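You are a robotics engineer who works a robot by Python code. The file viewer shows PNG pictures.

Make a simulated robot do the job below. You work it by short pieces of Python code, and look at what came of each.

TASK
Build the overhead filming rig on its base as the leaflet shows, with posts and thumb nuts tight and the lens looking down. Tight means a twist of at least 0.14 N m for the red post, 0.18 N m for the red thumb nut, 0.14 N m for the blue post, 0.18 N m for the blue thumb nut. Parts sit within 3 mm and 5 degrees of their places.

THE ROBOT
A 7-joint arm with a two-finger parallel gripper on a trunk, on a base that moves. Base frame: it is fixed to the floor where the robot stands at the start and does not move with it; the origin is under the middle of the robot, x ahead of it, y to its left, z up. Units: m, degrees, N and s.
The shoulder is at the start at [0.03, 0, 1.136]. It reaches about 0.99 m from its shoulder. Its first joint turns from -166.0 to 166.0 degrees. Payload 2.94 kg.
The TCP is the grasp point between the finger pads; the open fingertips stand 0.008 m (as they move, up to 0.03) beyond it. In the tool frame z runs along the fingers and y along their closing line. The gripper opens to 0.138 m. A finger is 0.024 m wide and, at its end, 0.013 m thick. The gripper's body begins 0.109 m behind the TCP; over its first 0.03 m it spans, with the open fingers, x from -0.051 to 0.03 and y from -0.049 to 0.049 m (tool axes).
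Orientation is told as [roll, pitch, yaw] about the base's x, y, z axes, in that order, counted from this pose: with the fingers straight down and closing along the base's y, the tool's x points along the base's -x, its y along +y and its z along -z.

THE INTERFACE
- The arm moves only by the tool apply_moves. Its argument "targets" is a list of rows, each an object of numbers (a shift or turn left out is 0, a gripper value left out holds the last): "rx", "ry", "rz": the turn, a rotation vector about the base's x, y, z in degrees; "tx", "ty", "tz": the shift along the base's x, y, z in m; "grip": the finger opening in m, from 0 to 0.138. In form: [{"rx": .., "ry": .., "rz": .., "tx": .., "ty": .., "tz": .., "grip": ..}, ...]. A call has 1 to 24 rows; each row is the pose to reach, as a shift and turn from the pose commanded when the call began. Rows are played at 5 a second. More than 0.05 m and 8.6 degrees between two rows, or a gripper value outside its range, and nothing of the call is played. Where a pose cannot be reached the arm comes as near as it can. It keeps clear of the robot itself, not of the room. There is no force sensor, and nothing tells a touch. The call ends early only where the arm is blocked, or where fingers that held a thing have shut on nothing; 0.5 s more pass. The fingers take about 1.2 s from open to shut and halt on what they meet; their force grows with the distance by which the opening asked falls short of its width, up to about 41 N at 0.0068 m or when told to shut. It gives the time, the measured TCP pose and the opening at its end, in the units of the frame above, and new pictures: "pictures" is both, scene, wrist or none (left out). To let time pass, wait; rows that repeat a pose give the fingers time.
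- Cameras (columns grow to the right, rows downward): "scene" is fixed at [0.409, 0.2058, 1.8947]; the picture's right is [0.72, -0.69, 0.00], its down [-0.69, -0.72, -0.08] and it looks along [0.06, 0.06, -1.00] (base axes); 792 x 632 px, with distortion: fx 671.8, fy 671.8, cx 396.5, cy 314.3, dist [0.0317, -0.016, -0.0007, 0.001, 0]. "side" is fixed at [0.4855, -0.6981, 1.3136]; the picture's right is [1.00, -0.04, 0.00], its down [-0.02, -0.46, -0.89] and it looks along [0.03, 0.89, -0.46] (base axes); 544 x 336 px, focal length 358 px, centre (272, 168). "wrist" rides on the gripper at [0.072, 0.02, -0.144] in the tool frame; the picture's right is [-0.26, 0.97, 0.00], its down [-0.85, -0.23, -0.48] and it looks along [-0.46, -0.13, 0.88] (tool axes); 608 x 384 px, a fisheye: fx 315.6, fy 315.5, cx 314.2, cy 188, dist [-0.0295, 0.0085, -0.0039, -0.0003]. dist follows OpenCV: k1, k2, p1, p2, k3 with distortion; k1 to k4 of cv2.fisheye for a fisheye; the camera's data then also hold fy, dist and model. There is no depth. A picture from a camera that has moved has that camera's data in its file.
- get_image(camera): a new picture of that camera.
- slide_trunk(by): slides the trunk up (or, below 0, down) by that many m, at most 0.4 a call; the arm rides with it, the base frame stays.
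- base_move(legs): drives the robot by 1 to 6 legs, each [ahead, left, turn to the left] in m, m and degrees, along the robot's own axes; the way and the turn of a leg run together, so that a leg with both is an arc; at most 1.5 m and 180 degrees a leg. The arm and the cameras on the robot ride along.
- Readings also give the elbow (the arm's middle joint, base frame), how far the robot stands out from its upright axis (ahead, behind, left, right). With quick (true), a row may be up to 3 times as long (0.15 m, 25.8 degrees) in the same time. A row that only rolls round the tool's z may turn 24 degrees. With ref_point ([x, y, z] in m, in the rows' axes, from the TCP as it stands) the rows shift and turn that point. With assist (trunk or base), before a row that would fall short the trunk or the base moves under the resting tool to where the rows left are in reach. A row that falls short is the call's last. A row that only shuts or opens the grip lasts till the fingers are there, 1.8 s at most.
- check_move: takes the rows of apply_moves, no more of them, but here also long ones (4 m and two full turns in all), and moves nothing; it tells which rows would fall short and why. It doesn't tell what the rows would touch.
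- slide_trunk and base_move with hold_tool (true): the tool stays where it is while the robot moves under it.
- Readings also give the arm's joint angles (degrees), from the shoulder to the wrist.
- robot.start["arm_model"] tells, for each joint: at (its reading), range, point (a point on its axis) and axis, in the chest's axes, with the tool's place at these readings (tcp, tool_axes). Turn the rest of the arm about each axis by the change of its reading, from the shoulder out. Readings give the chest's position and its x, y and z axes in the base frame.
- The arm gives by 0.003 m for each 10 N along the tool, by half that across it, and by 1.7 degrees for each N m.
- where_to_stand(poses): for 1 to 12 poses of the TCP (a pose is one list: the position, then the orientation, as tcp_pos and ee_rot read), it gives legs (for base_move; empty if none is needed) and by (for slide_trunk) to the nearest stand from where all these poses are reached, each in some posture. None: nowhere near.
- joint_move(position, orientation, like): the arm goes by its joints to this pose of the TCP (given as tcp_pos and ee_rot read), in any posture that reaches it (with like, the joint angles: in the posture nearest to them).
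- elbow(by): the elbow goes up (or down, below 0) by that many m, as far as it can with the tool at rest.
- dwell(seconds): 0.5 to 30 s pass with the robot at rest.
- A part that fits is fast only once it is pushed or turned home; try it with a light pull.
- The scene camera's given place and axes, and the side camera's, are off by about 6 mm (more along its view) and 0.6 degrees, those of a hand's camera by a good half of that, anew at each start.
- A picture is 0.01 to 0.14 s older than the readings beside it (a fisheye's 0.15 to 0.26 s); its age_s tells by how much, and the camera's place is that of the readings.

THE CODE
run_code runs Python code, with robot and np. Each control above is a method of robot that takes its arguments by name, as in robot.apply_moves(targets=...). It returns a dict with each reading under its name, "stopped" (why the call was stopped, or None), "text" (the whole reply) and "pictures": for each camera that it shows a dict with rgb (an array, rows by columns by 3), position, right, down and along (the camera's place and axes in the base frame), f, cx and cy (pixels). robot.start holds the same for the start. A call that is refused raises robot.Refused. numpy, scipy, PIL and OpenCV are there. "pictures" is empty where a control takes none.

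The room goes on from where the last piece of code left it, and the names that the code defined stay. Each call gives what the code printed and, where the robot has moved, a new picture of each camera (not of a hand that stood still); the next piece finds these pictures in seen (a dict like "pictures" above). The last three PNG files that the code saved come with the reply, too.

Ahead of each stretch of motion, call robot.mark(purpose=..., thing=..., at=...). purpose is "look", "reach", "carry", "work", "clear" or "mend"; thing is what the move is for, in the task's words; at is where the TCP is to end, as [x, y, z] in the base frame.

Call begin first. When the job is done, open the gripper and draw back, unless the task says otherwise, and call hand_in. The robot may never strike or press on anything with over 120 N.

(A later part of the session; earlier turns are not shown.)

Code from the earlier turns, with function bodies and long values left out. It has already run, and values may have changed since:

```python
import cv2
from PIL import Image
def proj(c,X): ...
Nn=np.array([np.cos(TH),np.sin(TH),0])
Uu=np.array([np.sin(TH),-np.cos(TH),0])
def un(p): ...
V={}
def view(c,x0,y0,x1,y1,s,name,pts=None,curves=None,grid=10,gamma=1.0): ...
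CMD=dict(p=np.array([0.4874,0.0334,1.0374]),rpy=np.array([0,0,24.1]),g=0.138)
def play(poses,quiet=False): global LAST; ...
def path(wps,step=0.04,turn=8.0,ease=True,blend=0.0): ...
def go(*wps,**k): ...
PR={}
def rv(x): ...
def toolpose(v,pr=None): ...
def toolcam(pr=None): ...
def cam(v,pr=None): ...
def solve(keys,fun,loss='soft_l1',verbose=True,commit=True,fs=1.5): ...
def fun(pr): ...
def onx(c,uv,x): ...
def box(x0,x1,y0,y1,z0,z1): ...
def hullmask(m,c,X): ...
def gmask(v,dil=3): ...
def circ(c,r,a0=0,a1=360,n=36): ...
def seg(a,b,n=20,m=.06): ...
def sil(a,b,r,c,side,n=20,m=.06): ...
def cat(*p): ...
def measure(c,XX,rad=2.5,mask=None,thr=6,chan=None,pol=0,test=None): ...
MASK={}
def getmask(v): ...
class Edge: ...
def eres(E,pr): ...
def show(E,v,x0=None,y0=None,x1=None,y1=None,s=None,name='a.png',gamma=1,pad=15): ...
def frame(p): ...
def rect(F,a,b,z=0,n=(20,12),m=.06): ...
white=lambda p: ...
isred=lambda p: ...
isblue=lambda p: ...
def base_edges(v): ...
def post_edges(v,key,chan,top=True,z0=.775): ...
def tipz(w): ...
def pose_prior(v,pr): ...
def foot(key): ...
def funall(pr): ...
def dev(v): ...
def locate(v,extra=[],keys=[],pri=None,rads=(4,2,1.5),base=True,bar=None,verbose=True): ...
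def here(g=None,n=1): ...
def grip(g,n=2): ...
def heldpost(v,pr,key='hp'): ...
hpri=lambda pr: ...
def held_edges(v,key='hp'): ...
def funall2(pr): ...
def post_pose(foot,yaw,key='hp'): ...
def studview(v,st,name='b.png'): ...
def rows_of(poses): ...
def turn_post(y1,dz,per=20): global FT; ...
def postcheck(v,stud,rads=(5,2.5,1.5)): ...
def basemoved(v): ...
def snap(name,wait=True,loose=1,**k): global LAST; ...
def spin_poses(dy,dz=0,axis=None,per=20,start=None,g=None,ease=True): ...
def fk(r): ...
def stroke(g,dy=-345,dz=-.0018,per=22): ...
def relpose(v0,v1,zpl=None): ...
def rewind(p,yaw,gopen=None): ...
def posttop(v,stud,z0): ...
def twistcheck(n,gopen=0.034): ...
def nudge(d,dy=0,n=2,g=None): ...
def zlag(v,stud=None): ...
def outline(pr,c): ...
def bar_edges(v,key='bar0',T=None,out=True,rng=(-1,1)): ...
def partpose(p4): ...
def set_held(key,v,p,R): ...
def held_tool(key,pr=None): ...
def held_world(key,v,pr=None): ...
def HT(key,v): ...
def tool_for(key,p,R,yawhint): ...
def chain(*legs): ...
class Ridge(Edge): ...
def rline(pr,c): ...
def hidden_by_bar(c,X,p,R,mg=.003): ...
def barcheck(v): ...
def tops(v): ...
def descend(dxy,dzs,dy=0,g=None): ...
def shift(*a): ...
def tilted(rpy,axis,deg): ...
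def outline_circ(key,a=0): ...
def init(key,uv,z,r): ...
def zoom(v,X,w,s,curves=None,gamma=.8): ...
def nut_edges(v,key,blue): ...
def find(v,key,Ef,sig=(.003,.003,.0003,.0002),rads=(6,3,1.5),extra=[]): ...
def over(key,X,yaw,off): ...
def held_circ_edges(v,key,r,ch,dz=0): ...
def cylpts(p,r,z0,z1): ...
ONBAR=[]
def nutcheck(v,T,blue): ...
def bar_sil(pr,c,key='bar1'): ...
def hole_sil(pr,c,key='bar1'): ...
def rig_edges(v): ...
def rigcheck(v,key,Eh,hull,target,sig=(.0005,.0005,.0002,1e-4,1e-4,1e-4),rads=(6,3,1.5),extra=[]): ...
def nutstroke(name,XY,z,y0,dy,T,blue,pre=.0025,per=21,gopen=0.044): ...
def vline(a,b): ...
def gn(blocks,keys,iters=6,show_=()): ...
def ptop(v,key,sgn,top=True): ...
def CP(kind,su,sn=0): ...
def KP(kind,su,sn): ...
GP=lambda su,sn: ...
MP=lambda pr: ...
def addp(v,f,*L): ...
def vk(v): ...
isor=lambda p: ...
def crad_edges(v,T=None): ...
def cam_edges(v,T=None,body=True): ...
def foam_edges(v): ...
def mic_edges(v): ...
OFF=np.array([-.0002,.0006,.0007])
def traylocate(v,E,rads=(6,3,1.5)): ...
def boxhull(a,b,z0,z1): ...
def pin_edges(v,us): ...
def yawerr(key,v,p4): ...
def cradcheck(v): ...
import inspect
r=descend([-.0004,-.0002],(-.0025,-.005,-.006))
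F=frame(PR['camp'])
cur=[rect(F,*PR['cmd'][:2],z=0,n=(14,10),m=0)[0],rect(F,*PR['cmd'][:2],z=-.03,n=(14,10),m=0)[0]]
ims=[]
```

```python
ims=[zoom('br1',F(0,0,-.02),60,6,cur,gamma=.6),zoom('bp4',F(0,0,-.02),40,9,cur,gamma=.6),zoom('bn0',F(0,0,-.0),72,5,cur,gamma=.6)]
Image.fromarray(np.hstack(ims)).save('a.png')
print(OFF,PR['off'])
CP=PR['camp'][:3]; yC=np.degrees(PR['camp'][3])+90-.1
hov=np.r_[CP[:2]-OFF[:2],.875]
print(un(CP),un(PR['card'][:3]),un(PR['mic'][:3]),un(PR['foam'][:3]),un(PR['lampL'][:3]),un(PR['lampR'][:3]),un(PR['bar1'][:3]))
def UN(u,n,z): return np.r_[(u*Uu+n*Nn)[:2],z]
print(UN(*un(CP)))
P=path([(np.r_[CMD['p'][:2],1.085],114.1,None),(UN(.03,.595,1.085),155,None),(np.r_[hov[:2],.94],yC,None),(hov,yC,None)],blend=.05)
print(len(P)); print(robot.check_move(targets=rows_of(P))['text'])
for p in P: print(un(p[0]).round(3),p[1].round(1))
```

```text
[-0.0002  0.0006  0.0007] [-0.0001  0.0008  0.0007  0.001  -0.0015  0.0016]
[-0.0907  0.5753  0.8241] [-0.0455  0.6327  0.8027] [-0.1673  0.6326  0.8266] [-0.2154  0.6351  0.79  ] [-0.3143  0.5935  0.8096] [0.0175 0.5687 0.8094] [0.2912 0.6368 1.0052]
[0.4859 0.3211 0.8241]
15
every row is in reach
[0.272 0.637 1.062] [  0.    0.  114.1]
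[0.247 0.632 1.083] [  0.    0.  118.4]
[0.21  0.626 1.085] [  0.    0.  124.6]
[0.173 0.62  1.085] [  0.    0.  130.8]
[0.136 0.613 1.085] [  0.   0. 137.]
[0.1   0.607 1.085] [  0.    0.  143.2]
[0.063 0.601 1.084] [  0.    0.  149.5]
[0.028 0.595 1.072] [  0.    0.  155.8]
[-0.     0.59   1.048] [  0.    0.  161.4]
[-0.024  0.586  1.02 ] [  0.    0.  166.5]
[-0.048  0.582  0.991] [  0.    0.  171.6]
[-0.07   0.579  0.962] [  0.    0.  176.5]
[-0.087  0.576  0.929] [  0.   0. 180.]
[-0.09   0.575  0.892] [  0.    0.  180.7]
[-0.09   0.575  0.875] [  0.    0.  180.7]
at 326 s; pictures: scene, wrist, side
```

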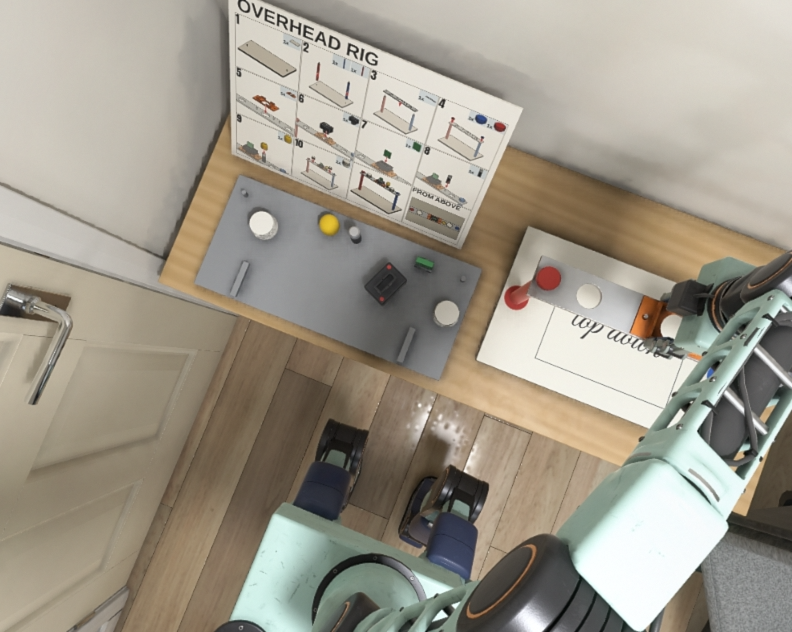

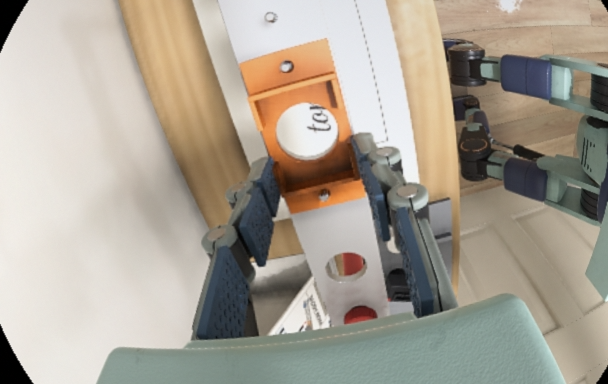

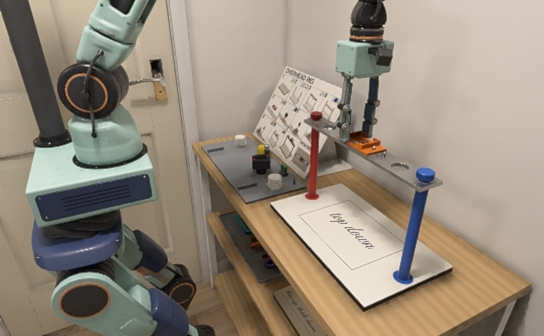

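```python
Image.fromarray(np.hstack(ims[:2])).save('b.png')
robot.mark(purpose="work",thing="cradle",at=[CMD['p'][0],CMD['p'][1],1.040])
descend([.0003,0],(-.002,))
robot.mark(purpose="clear",thing="cradle",at=[CMD['p'][0],CMD['p'][1],1.06])
play(here(.066,1)+[(CMD['p']+[0,0,.012],CMD['rpy'],None)])
robot.mark(purpose="reach",thing="camera",at=[CP[0],CP[1],.839])
play(path([(np.r_[CMD['p'][:2],1.085],114.1,None),(UN(.03,.595,1.085),155,None),(np.r_[hov[:2],.94],yC,None),(hov,yC,None)],blend=.05))
snap('ca0')
def camE(v,key):
    F=lambda pr:frame(pr[key])
    return [Edge(v,lambda pr,c:cat(*[circ(F(pr)(s*pr['cmd'][2],s*pr['cmd'][3]),pr['cmd'][4],n=14) for s in (-1,1)]),chan=[1,-1,0],pol=-1,thr=10,nomask=True),
            Edge(v,lambda pr,c:rect(F(pr),*pr['cmd'][:2],z=-.002,n=(14,10),m=.12),sig=.8,chan=[.33]*3,pol=1)]
E,d=find('ca0','camp',camE,sig=(.003,.003,.0003,.02))
print(PR['tmp'],np.degrees(PR['tmp'][3]))
show(E,'ca0',200,20,420,260,4)
```

```text
t 326.3 cmd [0.6928 0.0163 1.039 ] [  0.    0.  114.1] err mm [-0.8  0.6  0.2] deg [-0.42 -0.3   0.1 ] open 0.0493 q7 -115.1 chz 1.1363
t 327.7 cmd [0.6928 0.0163 1.051 ] [  0.    0.  114.1] err mm [-1.2  0.8 -0.4] deg [ 0.01  0.22 -0.  ] open 0.0664 q7 -115.3 chz 1.1363
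t 331.0 cmd [0.4861 0.3205 0.875 ] [  0.    0.  180.7] err mm [0.5 2.1 0. ] deg [ 0.   -0.    0.32] open 0.0664 q7 -126.1 chz 1.136
ca0 err mm [0.5 2.  0.1] deg [0.1  0.   0.32] z 0.8751 open 0.0664
v_ca0 [-0.3 -0.7  0.4 -0.  -0.8 -2.7] +- [0.4 0.5 0.4 1.7 1.7 1.9]
tmp [ 485.9  321.3  824.1 1582.7] +- [0.5 0.5 0.3 3.9]
rms 0.44477983955001016
dev [0.19 1.22 0.46] [ 0.1  -0.04  0.16] n [28, 44]
rel tool [ -0.4  -0.4 -51.4]
[0.4859 0.3213 0.8241 1.5827] 90.68438107956591
at 332 s; pictures: scene, wrist, side, b.png, a.png
```

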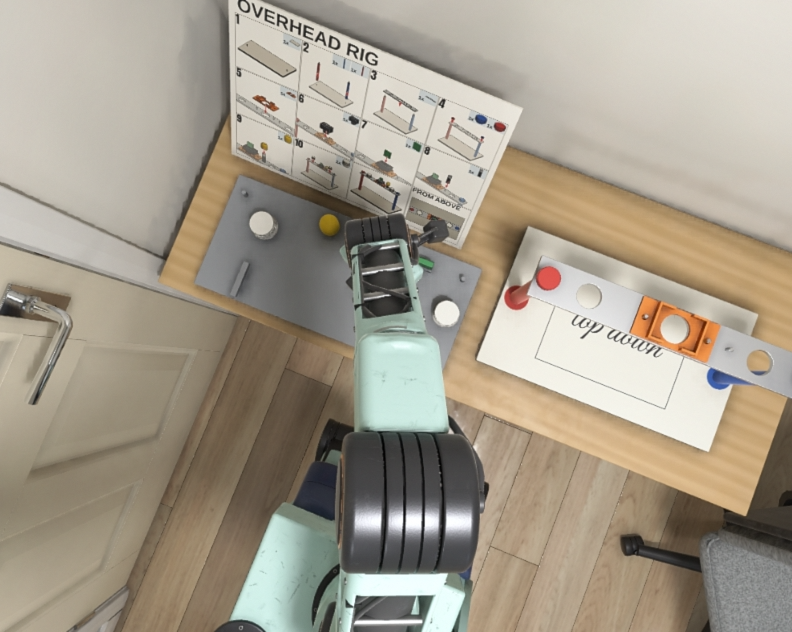

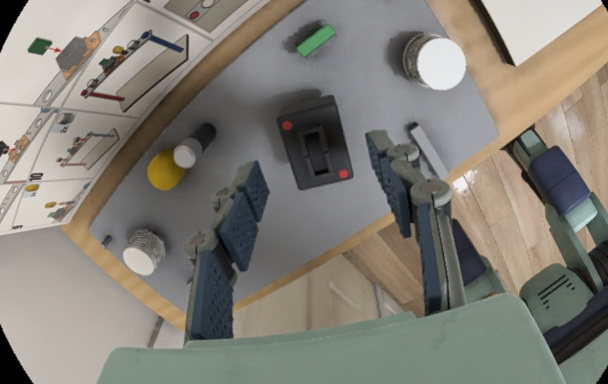

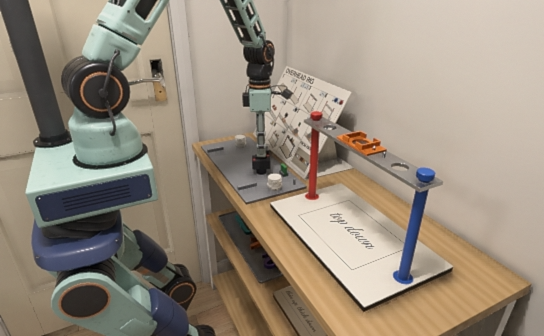

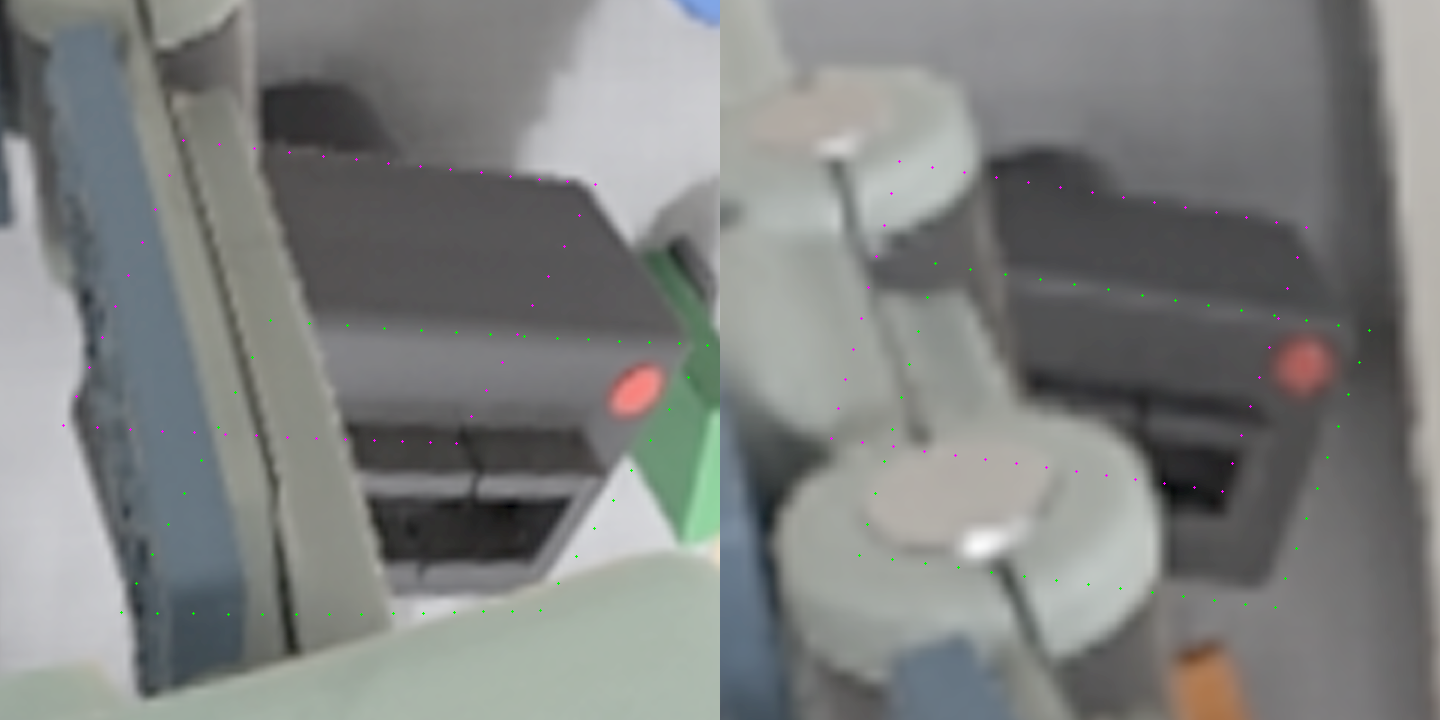

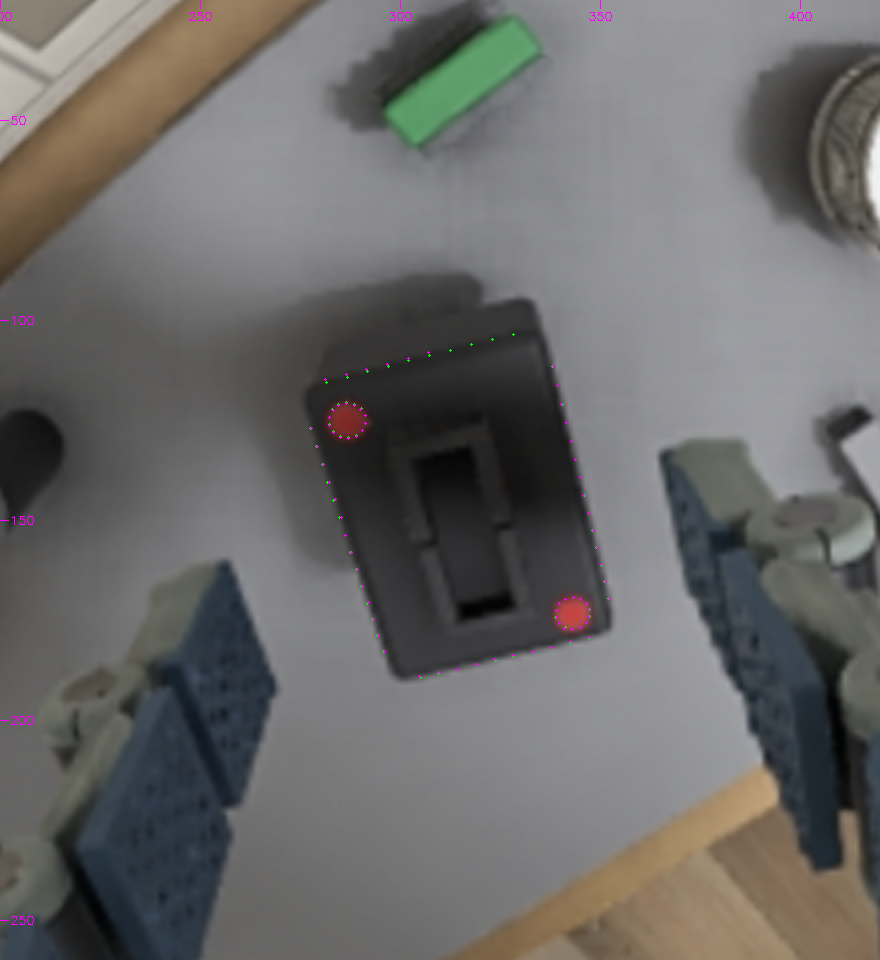

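```python
go((np.r_[CMD['p'][:2]+d[:2]*.5,.8385],yC-.1,None),step=.018)
grip(0.0,3)
snap('ca1',loose=2)
E,d=find('ca1','camp',camE,sig=(.003,.003,.0003,.02))
print(PR['tmp'],np.degrees(PR['tmp'][3]))
set_held('hk','ca1',*partpose(PR['tmp']))
show(E,'ca1',200,20,420,260,4)
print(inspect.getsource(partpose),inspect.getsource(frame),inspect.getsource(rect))
```

```text
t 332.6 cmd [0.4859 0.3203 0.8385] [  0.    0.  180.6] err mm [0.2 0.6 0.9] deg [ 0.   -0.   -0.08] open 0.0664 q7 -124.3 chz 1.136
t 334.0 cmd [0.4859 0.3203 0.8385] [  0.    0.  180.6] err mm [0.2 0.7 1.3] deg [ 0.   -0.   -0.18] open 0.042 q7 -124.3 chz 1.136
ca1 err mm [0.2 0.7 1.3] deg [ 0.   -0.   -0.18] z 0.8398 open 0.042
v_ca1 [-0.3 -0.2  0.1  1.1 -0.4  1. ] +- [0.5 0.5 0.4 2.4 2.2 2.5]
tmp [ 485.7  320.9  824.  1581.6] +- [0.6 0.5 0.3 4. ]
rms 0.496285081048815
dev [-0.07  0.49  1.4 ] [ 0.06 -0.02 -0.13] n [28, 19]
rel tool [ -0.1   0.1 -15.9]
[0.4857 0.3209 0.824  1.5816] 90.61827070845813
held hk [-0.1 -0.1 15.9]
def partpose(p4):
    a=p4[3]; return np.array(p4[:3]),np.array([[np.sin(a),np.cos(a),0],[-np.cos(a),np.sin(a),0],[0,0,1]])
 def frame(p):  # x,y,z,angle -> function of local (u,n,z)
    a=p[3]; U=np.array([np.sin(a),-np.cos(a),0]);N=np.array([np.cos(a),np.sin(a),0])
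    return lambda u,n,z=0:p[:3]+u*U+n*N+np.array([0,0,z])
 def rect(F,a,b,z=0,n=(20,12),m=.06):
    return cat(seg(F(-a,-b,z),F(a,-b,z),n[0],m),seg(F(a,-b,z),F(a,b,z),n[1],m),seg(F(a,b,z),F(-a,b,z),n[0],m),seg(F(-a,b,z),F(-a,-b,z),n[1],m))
at 335 s; pictures: scene, wrist, side, a.png
```

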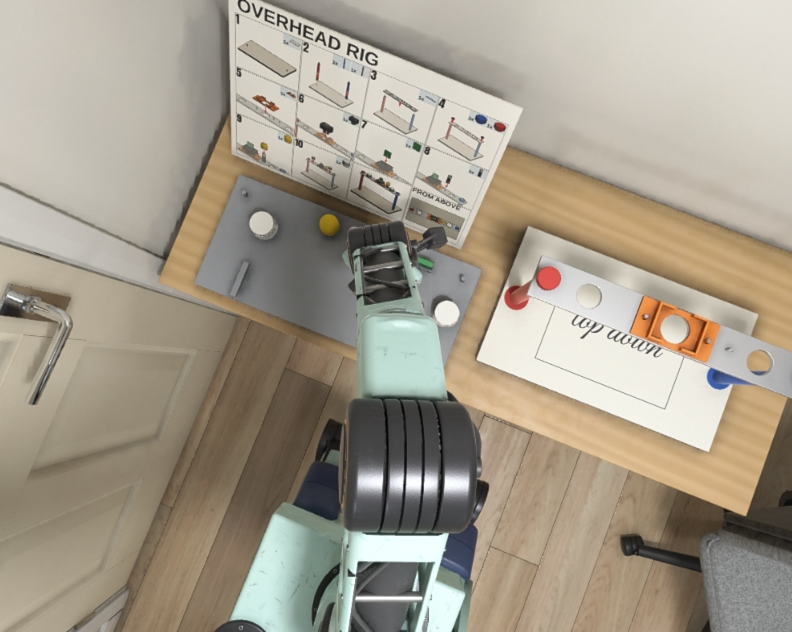

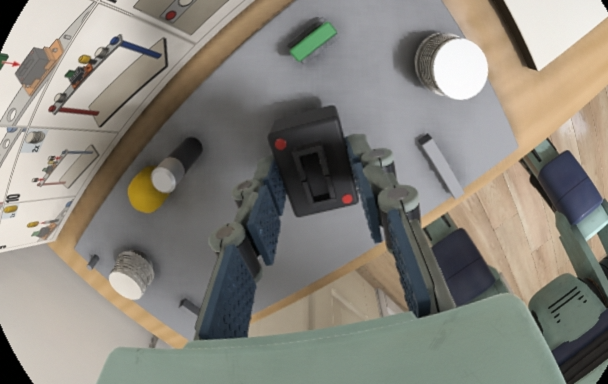

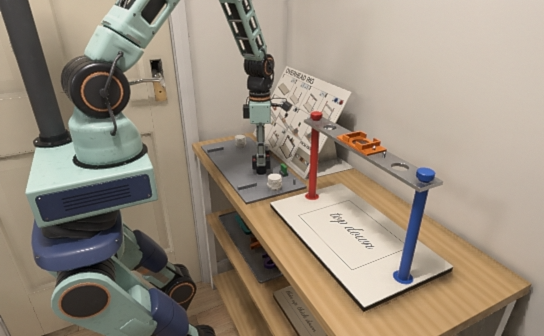

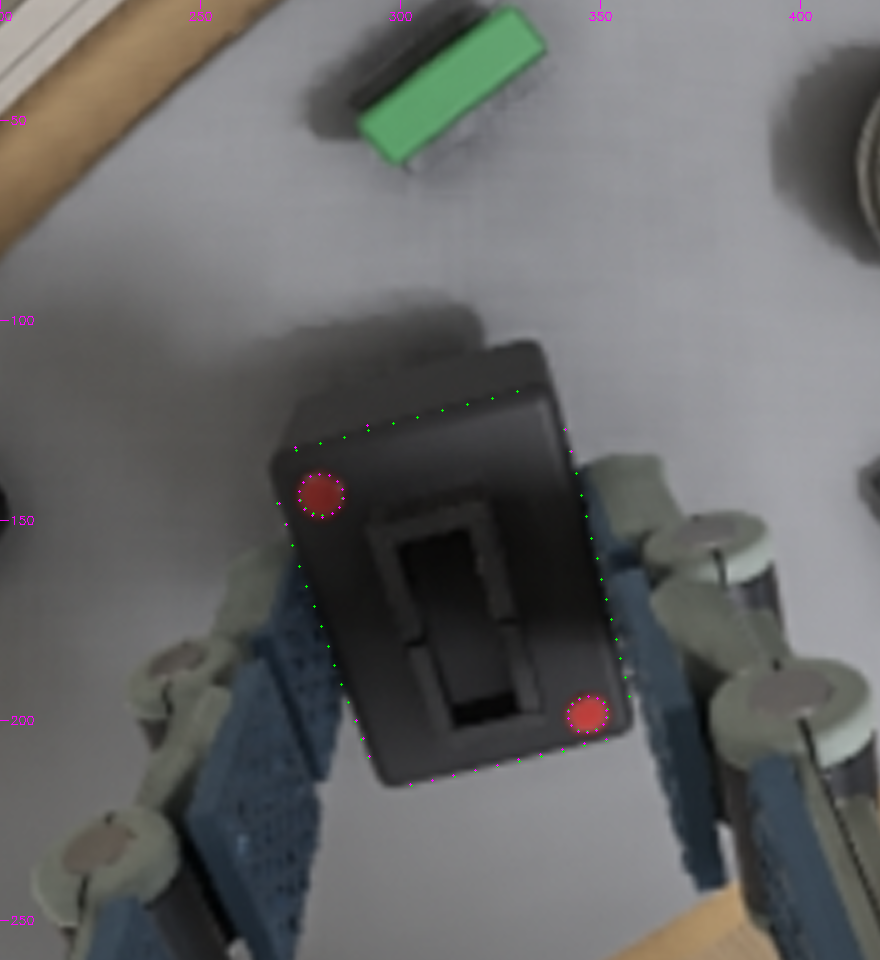

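```python
PR['cam1']=np.r_[PR['crad1'][:2],PR['crad1'][2]+.030,PR['crad1'][3]]
tp,trpy=tool_for('hk',*partpose(PR['cam1']),114); print(tp,trpy)
yK=trpy[2]-.15
tg=over('hk',PR['cam1'][:3],yK,OFF); print(tg)
robot.mark(purpose="carry",thing="camera",at=list(tg))
p0=CMD['p'].copy()
P=chain(([(p0+[0,0,.02],CMD['rpy'],None)],dict(step=.012,ease=False)),
        ([(np.r_[p0[:2],.95],CMD['rpy'],None),(UN(.03,.595,1.118),155,None),(np.r_[tg[:2],1.118],yK,None),(np.r_[tg[:2],1.098],yK,None)],dict(blend=.04)),
        ([(np.r_[tg[:2],1.084],yK,None)],dict(step=.007,ease=False)))
for p in P[-9:]: print(un(p[0]).round(3),p[1].round(1))
print(len(P))
play(P)
snap('ca2')
Image.fromarray(view(cam('ca2'),200,0,420,280,4,None,gamma=.7,grid=20)).save('a.png')
```

```text
[ 0.7001 -0.0011  1.0561] [ -0.0636   0.021  114.1655]
[ 0.7003 -0.0017  1.0554]
[0.101 0.606 1.118] [  0.    0.  143.9]
[0.138 0.612 1.118] [  0.   0. 138.]
[0.176 0.618 1.118] [  0.    0.  132.2]
[0.213 0.624 1.118] [  0.    0.  126.3]
[0.251 0.63  1.118] [  0.    0.  120.4]
[0.288 0.636 1.113] [  0.    0.  114.7]
[0.292 0.637 1.098] [  0.   0. 114.]
[0.292 0.637 1.091] [  0.   0. 114.]
[0.292 0.637 1.084] [  0.   0. 114.]
20
t 339.0 cmd [ 0.7003 -0.0017  1.084 ] [  0.   0. 114.] err mm [-0.5  1.5  0.8] deg [-0.22  0.01  0.08] open 0.042 q7 -116.6 chz 1.1361
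ca2 err mm [-0.4  1.5  0.4] deg [-0.22  0.01  0.08] z 1.0844 open 0.042
at 339 s; pictures: scene, wrist, side, a.png
```

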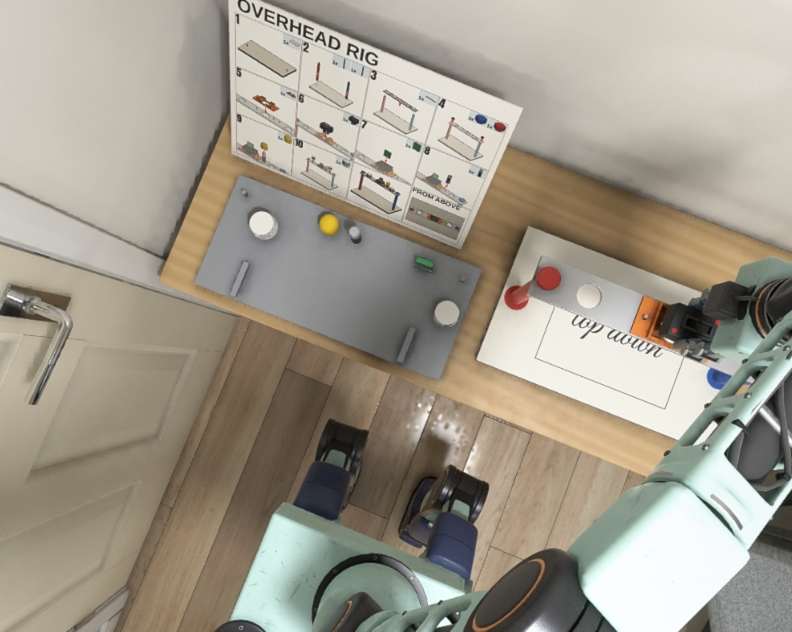

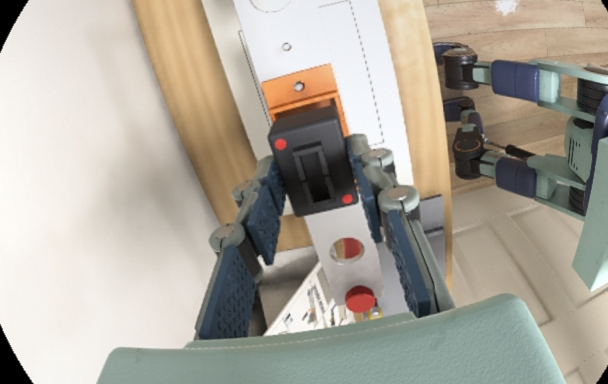

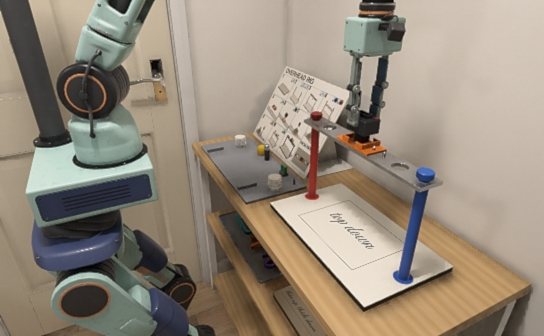

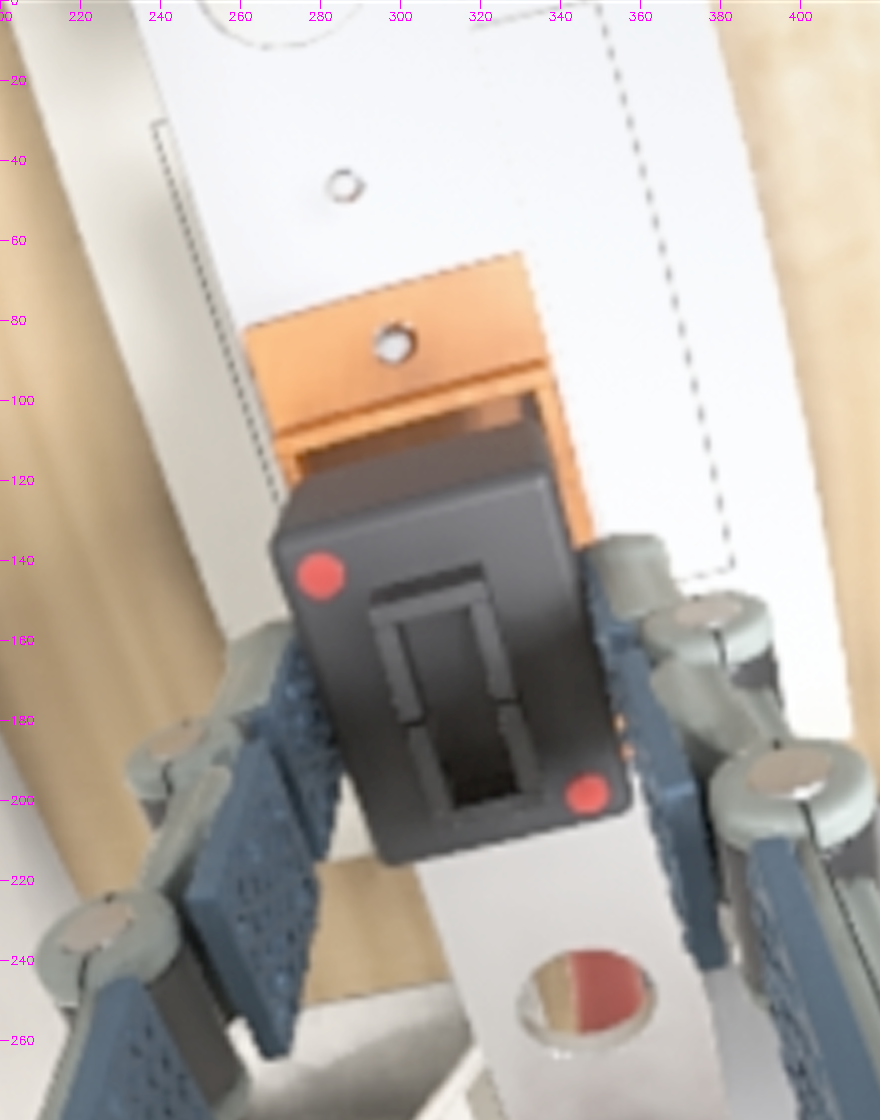

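```python
F1=frame(PR['bar1'])
ONBAR.append(boxhull(.053,.0255,-.005,0.001)(*partpose(PR['crad1']))); ONBAR.append(boxhull(.034,.0255,-.005,0.012)(*partpose(PR['crad1'])))
PR['crad2']=PR['crad1'].copy()
def cradE(v):
    F=lambda pr:frame(pr['crad2']); a,b=PR['cd'][:2]
    return [Edge(v,lambda pr,c:circ(F(pr)(pr['cd'][2],0),pr['cd'][8],n=14),chan=[1,0,-1],pol=1,thr=10,nomask=True),
            Edge(v,lambda pr,c:cat(seg(F(pr)(.036,-b),F(pr)(a,-b),6,.1),seg(F(pr)(a,-b,-.002),F(pr)(a,b,-.002),14,.08),seg(F(pr)(a,b),F(pr)(.036,b),6,.1)),chan=[1,0,-1],thr=10,nomask=True)]
def relcheck(v,key,Eh,hull,tkey,Et,tsig=(.0007,.0007,.0001,.008),sig=(.0005,.0005,.0002,.002,.002,.005),rads=(6,3,1.5),extra=[],t0=None):
    PR.setdefault('v_'+v,np.zeros(6)); solve(['v_'+v],lambda pr:pose_prior(v,pr),verbose=False); h0=PR[key].copy(); t0=PR[tkey].copy() if t0 is None else t0
    m=gmask(v); c=cam(v)
    for X in ([hull(*held_world(key,v))] if hull else [])+ONBAR: hullmask(m,c,X)
    MASK[v]=cv2.dilate(m,np.ones((3,3),np.uint8))
    Eb,Er=rig_edges(v); Er+=list(extra)+Et
    for rad in rads:
        for e in Eb+Er: e.meas(rad)
        for e in Eh: e.meas(min(rad,3))
        for e in Eb: e.ok&=~hidden_by_bar(cam(v),e.f(PR,cam(v))[0],*partpose(PR['bar1']),mg=.003)
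        solve(['v_'+v,key,tkey],lambda pr:np.r_[eres(Eb+Er+Eh,pr),pose_prior(v,pr),(pr[key]-h0)/np.array(sig),(pr[tkey]-t0)/np.array(tsig)],verbose=False)
    E=Eb+Er+Eh; p,R=held_world(key,v); d=p-PR[tkey][:3]
    print(v,'dev',*[x.round(2) for x in dev(v)],'inhand',(held_tool(key)[0]*1000).round(1),np.degrees(PR[key][3:]).round(2),[int(e.ok.sum()) for e in E],'rms %.2f'%np.sqrt(np.mean(eres(E,PR)**2)))
    print('   target rel bar un',(un(PR[tkey][:3]-PR['bar1'][:3])*1000).round(2),np.degrees(PR[tkey][3]-PR['bar1'][3]).round(2))
    print('   part - target xyz',(d*1000).round(2),'un',(un(d)*1000).round(2)[:2]); V[v]['E']=E; return E,d,yawerr(key,v,PR[tkey])
def camcheck(v):
    Eh=cam_edges(v,HT('hk',v),body=False)
    return relcheck(v,'hk',Eh,boxhull(.029,.0215,-.03,0),'crad2',cradE(v),extra=pin_edges(v,[.072]),t0=PR['crad1'])
E,d,w=camcheck('ca2')
def camdraw(v):
    T=HT('hk',v); F0=frame(np.array([0,0,0,np.pi/2])); Fc=frame(PR['crad2'])
    cur=[T(PR,rect(F0,*PR['cmd'][:2],z=-.03,m=0))[0],rect(Fc,.02945,.0215,z=.011,m=0)[0],rect(Fc,.0326,.0247,z=.011,m=0)[0],rect(Fc,*PR['cd'][:2],m=0)[0],T(PR,rect(F0,*PR['cmd'][5:7],z=PR['cmd'][8],m=0))[0]]
    c=cam(v); return view(c,240,50,370,230,7,'a.png',gamma=.8,curves=[proj(c,k) for k in cur])
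camdraw('ca2');
```

```text
ca2 dev [-0.36 -0.2   1.23] [-0.1   0.01  0.09] inhand [-0.2 -0.2 15.9] [ 0.01  0.01 -0.07] [33, 0, 0, 26, 0, 4, 40, 27, 8, 14, 20, 28] rms 0.65
   target rel bar un [0.35 0.53 5.02] 0.13
   part - target xyz [-0.78 -0.63 59.07] un [ 0.25 -0.97]
   rot err [-0.11  0.07 -0.12]
at 339 s; pictures: a.png
```

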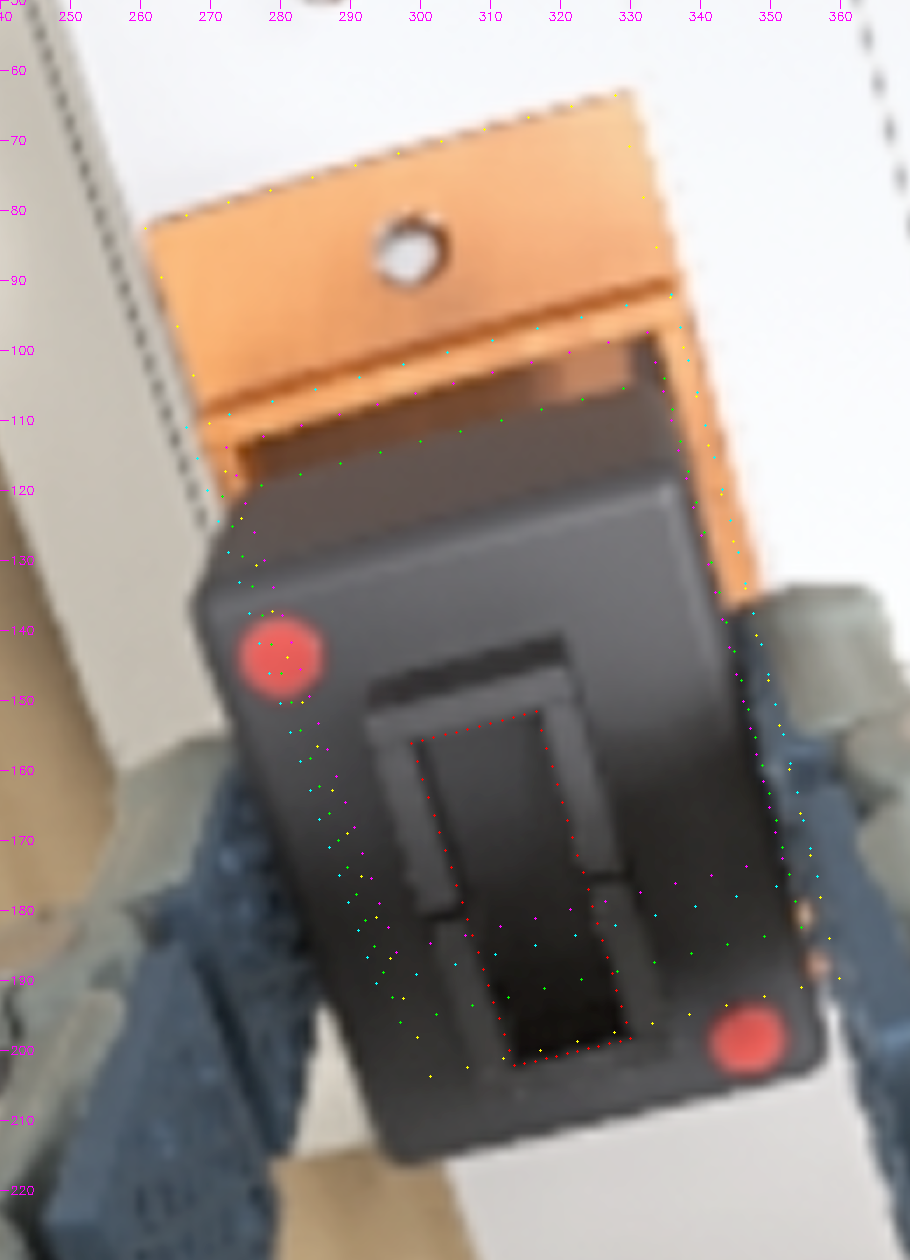

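```python
descend(Nn*.0003,(-.006,-.013,-.018,-.0208),dy=.1)
snap('ca3',loose=2)
E,d,w=camcheck('ca3'); camdraw('ca3');
```

```text
t 340.7 cmd [ 0.7006 -0.0015  1.0632] [  0.    0.  114.1] err mm [-1.4  2.9  0.8] deg [-0.22  0.01  0.08] open 0.042 q7 -116.5 chz 1.1361
ca3 err mm [-1.2  2.6  0.7] deg [-0.22  0.01 -0.02] z 1.0639 open 0.042
ca3 dev [-0.77  0.94  1.73] [-0.14 -0.02  0.06] inhand [-0.2 -0.2 15.9] [ 0.01  0.01 -0.06] [32, 0, 0, 22, 0, 3, 42, 21, 8, 14, 20, 28] rms 0.76
   target rel bar un [0.04 0.16 5.02] 0.24
   part - target xyz [-0.44  0.51 38.76] un [-0.65 -0.19]
   rot err [-0.15  0.03 -0.16]
at 341 s; pictures: scene, wrist, side, a.png
```

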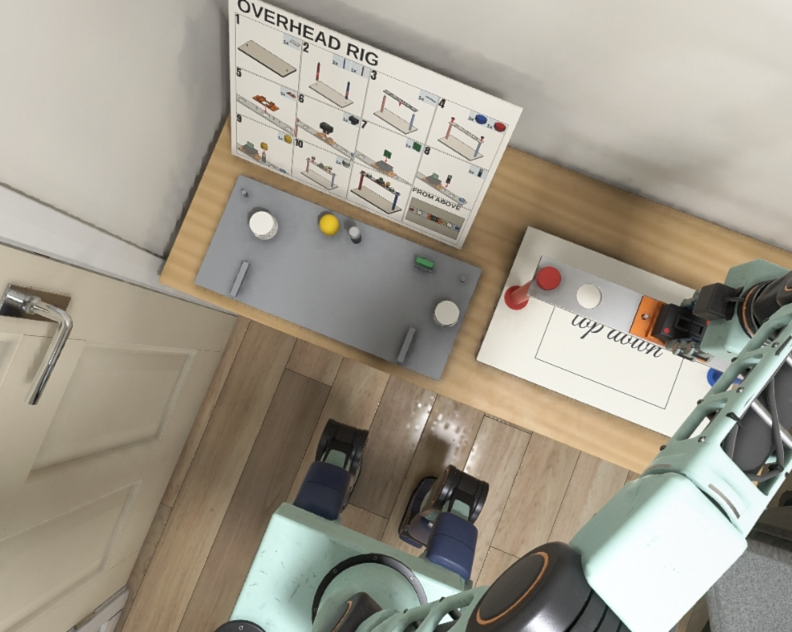

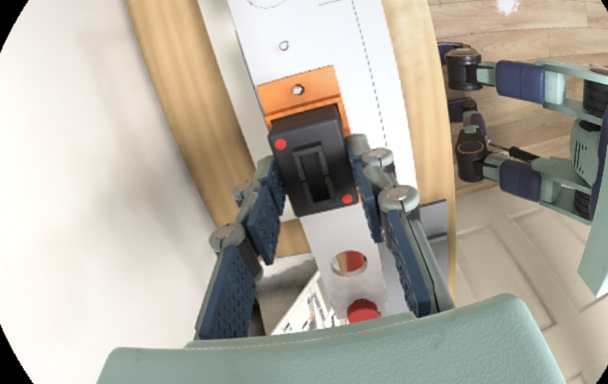

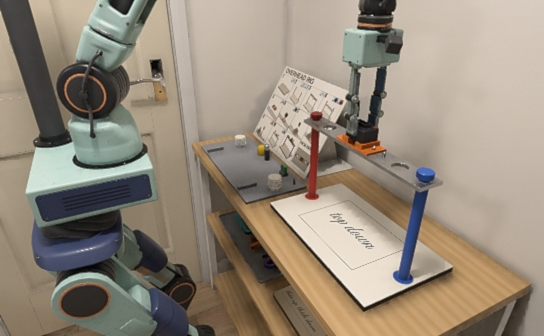

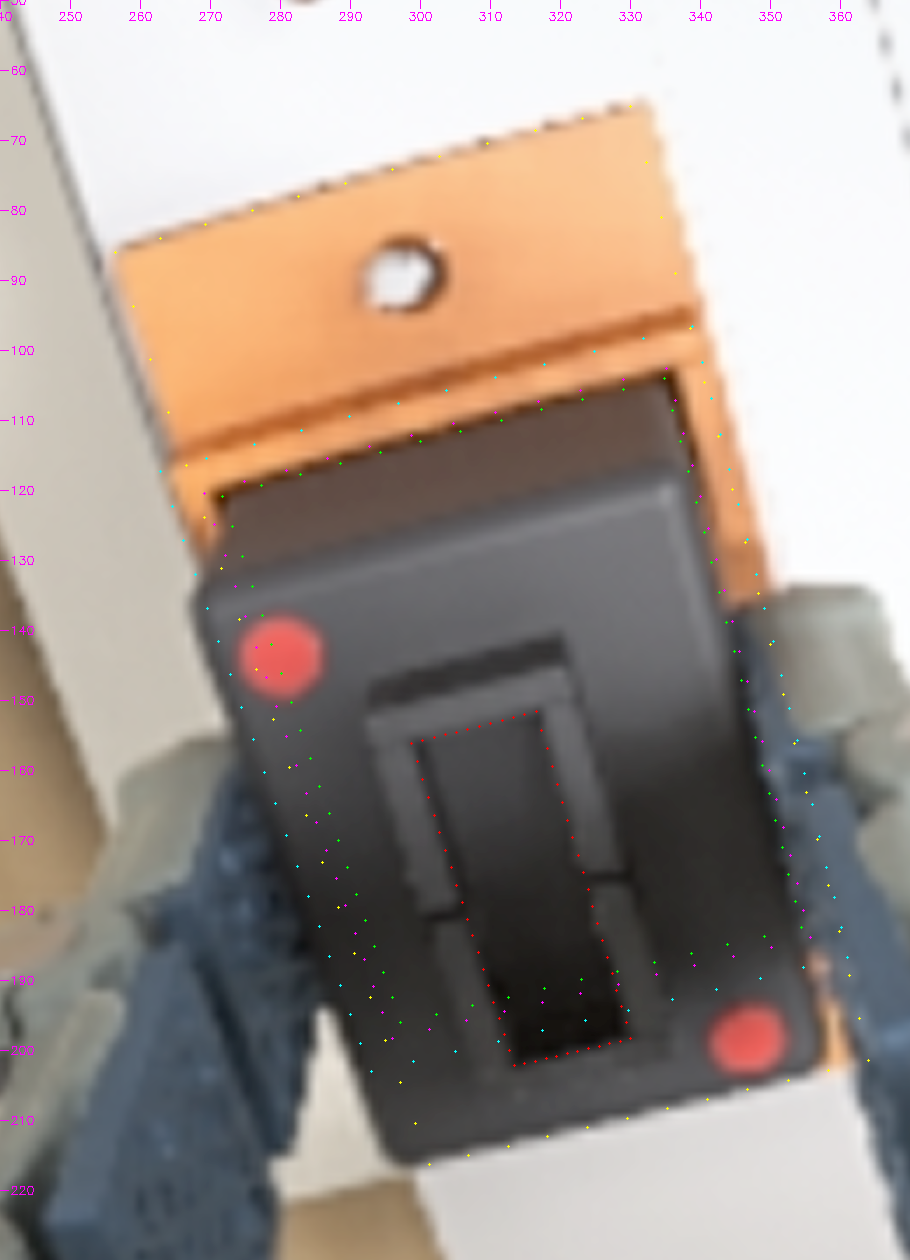

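```python
r=descend(Uu*.0005,(-.004,-.008,-.0105))
print(r['tcp_pos'])
if r['tcp_pos'][2]<1.0595:
    robot.mark(purpose="work",thing="camera",at=list(tg))
    descend([0,0],(-.004,-.0075))
    snap('ca4',loose=8)
    E,d,w=camcheck('ca4'); camdraw('ca4');
    view(cam('D:ca4'),325,105,405,170,10,'b.png')
```

```text
t 341.9 cmd [ 0.7008 -0.002   1.0527] [  0.    0.  114.1] err mm [-0.2  3.4  5.5] deg [-0.09 -0.04 -0.02] open 0.042 q7 -116.7 chz 1.1359
[0.7006, 0.0014, 1.0582]
t 342.6 cmd [ 0.7008 -0.002   1.0452] [  0.    0.  114.1] err mm [-0.3  3.4 13. ] deg [-0.09 -0.04 -0.12] open 0.042 q7 -116.7 chz 1.1361
ca4 err mm [-0.2  3.4 13. ] deg [-0.09 -0.04 -0.12] z 1.0582 open 0.042
ca4 dev [-0.2   0.94 13.22] [-0.09 -0.19  0.05] inhand [-0.2 -0.2 15.9] [ 0.02  0.02 -0.07] [33, 0, 0, 22, 0, 3, 41, 20, 8, 13, 20, 28] rms 0.70
   target rel bar un [-0.32  0.47  5.02] 0.25
   part - target xyz [ 0.26 -0.4  32.23] un [0.47 0.07]
   rot err [-0.1  -0.15 -0.18]
at 343 s; pictures: scene, wrist, side, a.png, b.png
```

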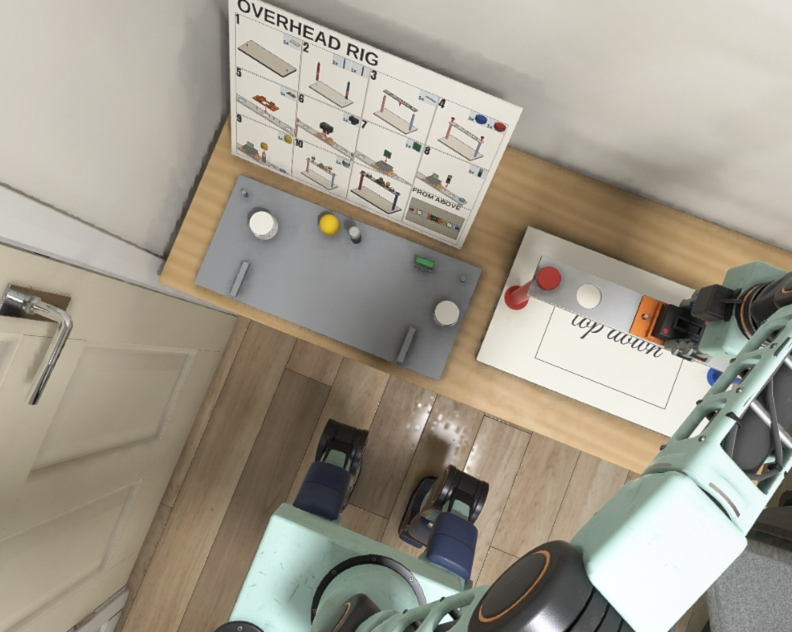

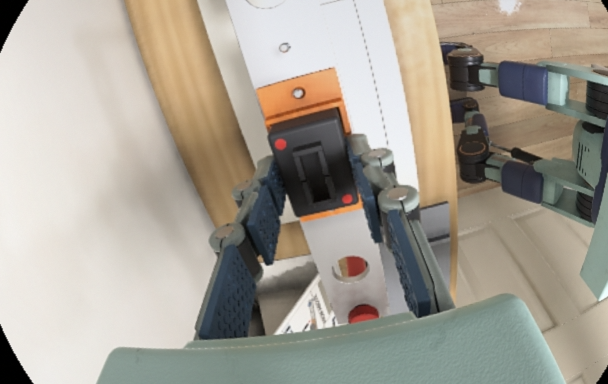

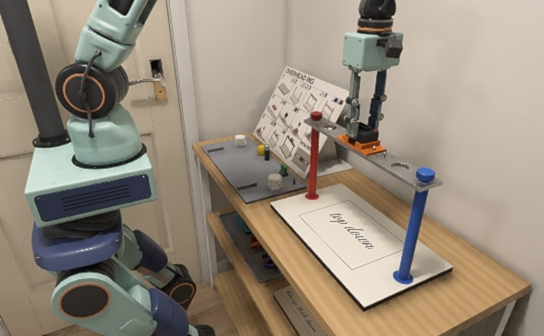

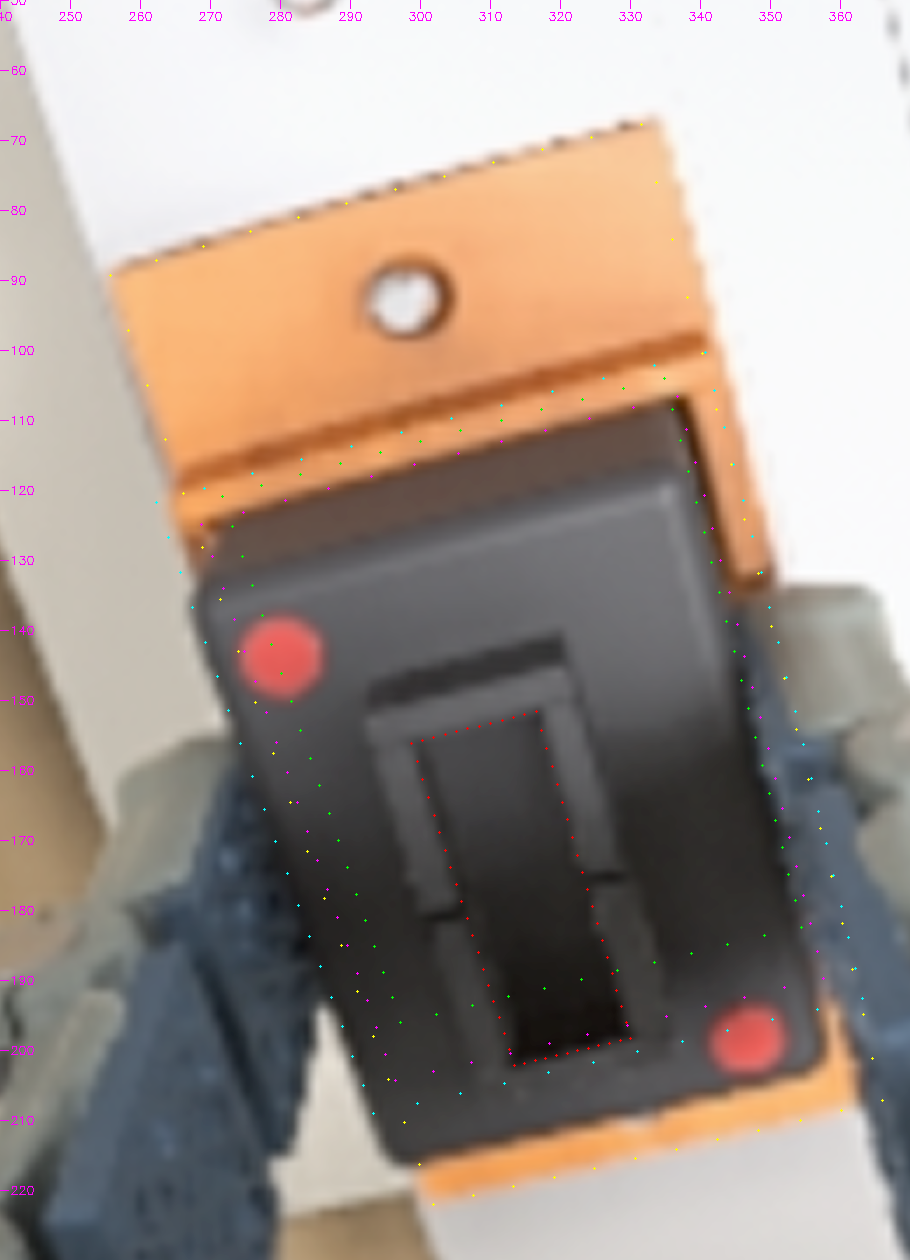

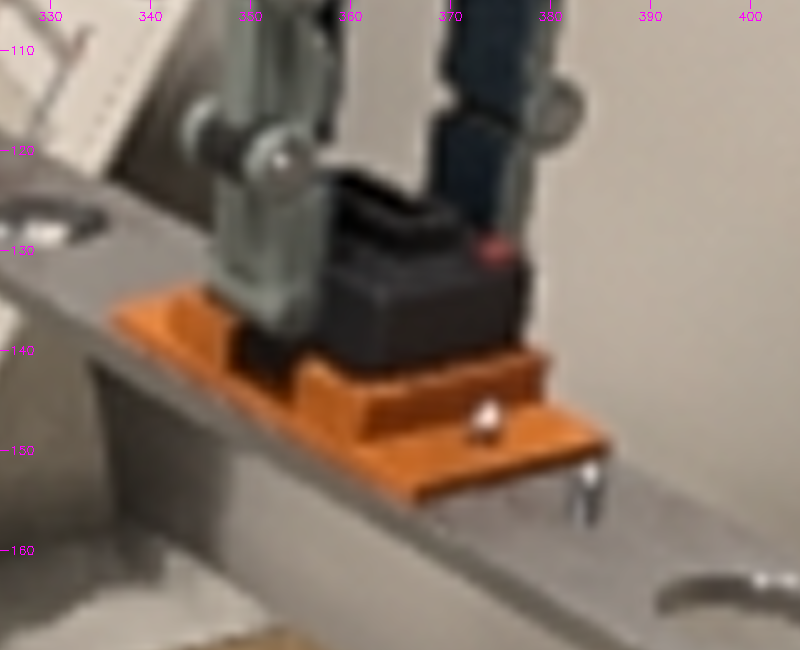

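```python
descend([0,0],(.006,.0115,.0140))
snap('ca5',loose=3)
E,d,w=camcheck('ca5')
for v in ('ca5',): print(v,'cam',shift(V['ca4']['D']['rgb'],V[v]['D']['rgb'],356,120,381,138),'crad',shift(V['ca4']['D']['rgb'],V[v]['D']['rgb'],358,145,388,157),'hand',shift(V['ca4']['D']['rgb'],V[v]['D']['rgb'],340,30,405,72))
ims=[]
for v in ('ca2','ca4','ca5'):
    T=HT('hk',v); F0=frame(np.array([0,0,0,np.pi/2])); c=cam('D:'+v)
    cur=[T(PR,rect(F0,*PR['cmd'][:2],z=-.032,m=0))[0],T(PR,rect(F0,*PR['cmd'][:2],z=0,m=0))[0],rect(frame(PR['crad2']),*PR['cd'][:2],m=0)[0]]
    ims.append(np.vstack([view(c,335,110,390,160,11,None,gamma=.6,curves=[proj(c,k) for k in cur]),view(c,335,110,390,160,11,None,gamma=.6)]))
Image.fromarray(np.hstack(ims)).save('a.png')
```

```text
t 343.9 cmd [ 0.7008 -0.002   1.0592] [  0.    0.  114.1] err mm [-0.1  3.4 -0.8] deg [-0.13  0.05 -0.22] open 0.042 q7 -116.6 chz 1.136
ca5 err mm [0.4 1.4 0.3] deg [-0.22  0.01 -0.22] z 1.0595 open 0.042
ca5 dev [-0.03  0.95  0.39] [-0.18  0.03 -0.  ] inhand [-0.2 -0.2 15.9] [ 0.03  0.02 -0.09] [32, 0, 0, 22, 0, 3, 42, 21, 8, 13, 20, 28] rms 0.75
   target rel bar un [-0.21  0.52  5.02] 0.17
   part - target xyz [ 0.28 -0.33 33.38] un [0.42 0.11]
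   rot err [-0.2   0.06 -0.13]
ca5 cam (array([ 0.15, -0.65]), 0.994) crad (array([-0.01,  0.  ]), 0.996) hand (array([ 0.35, -1.03]), 0.994)
at 344 s; pictures: scene, wrist, side, a.png
```

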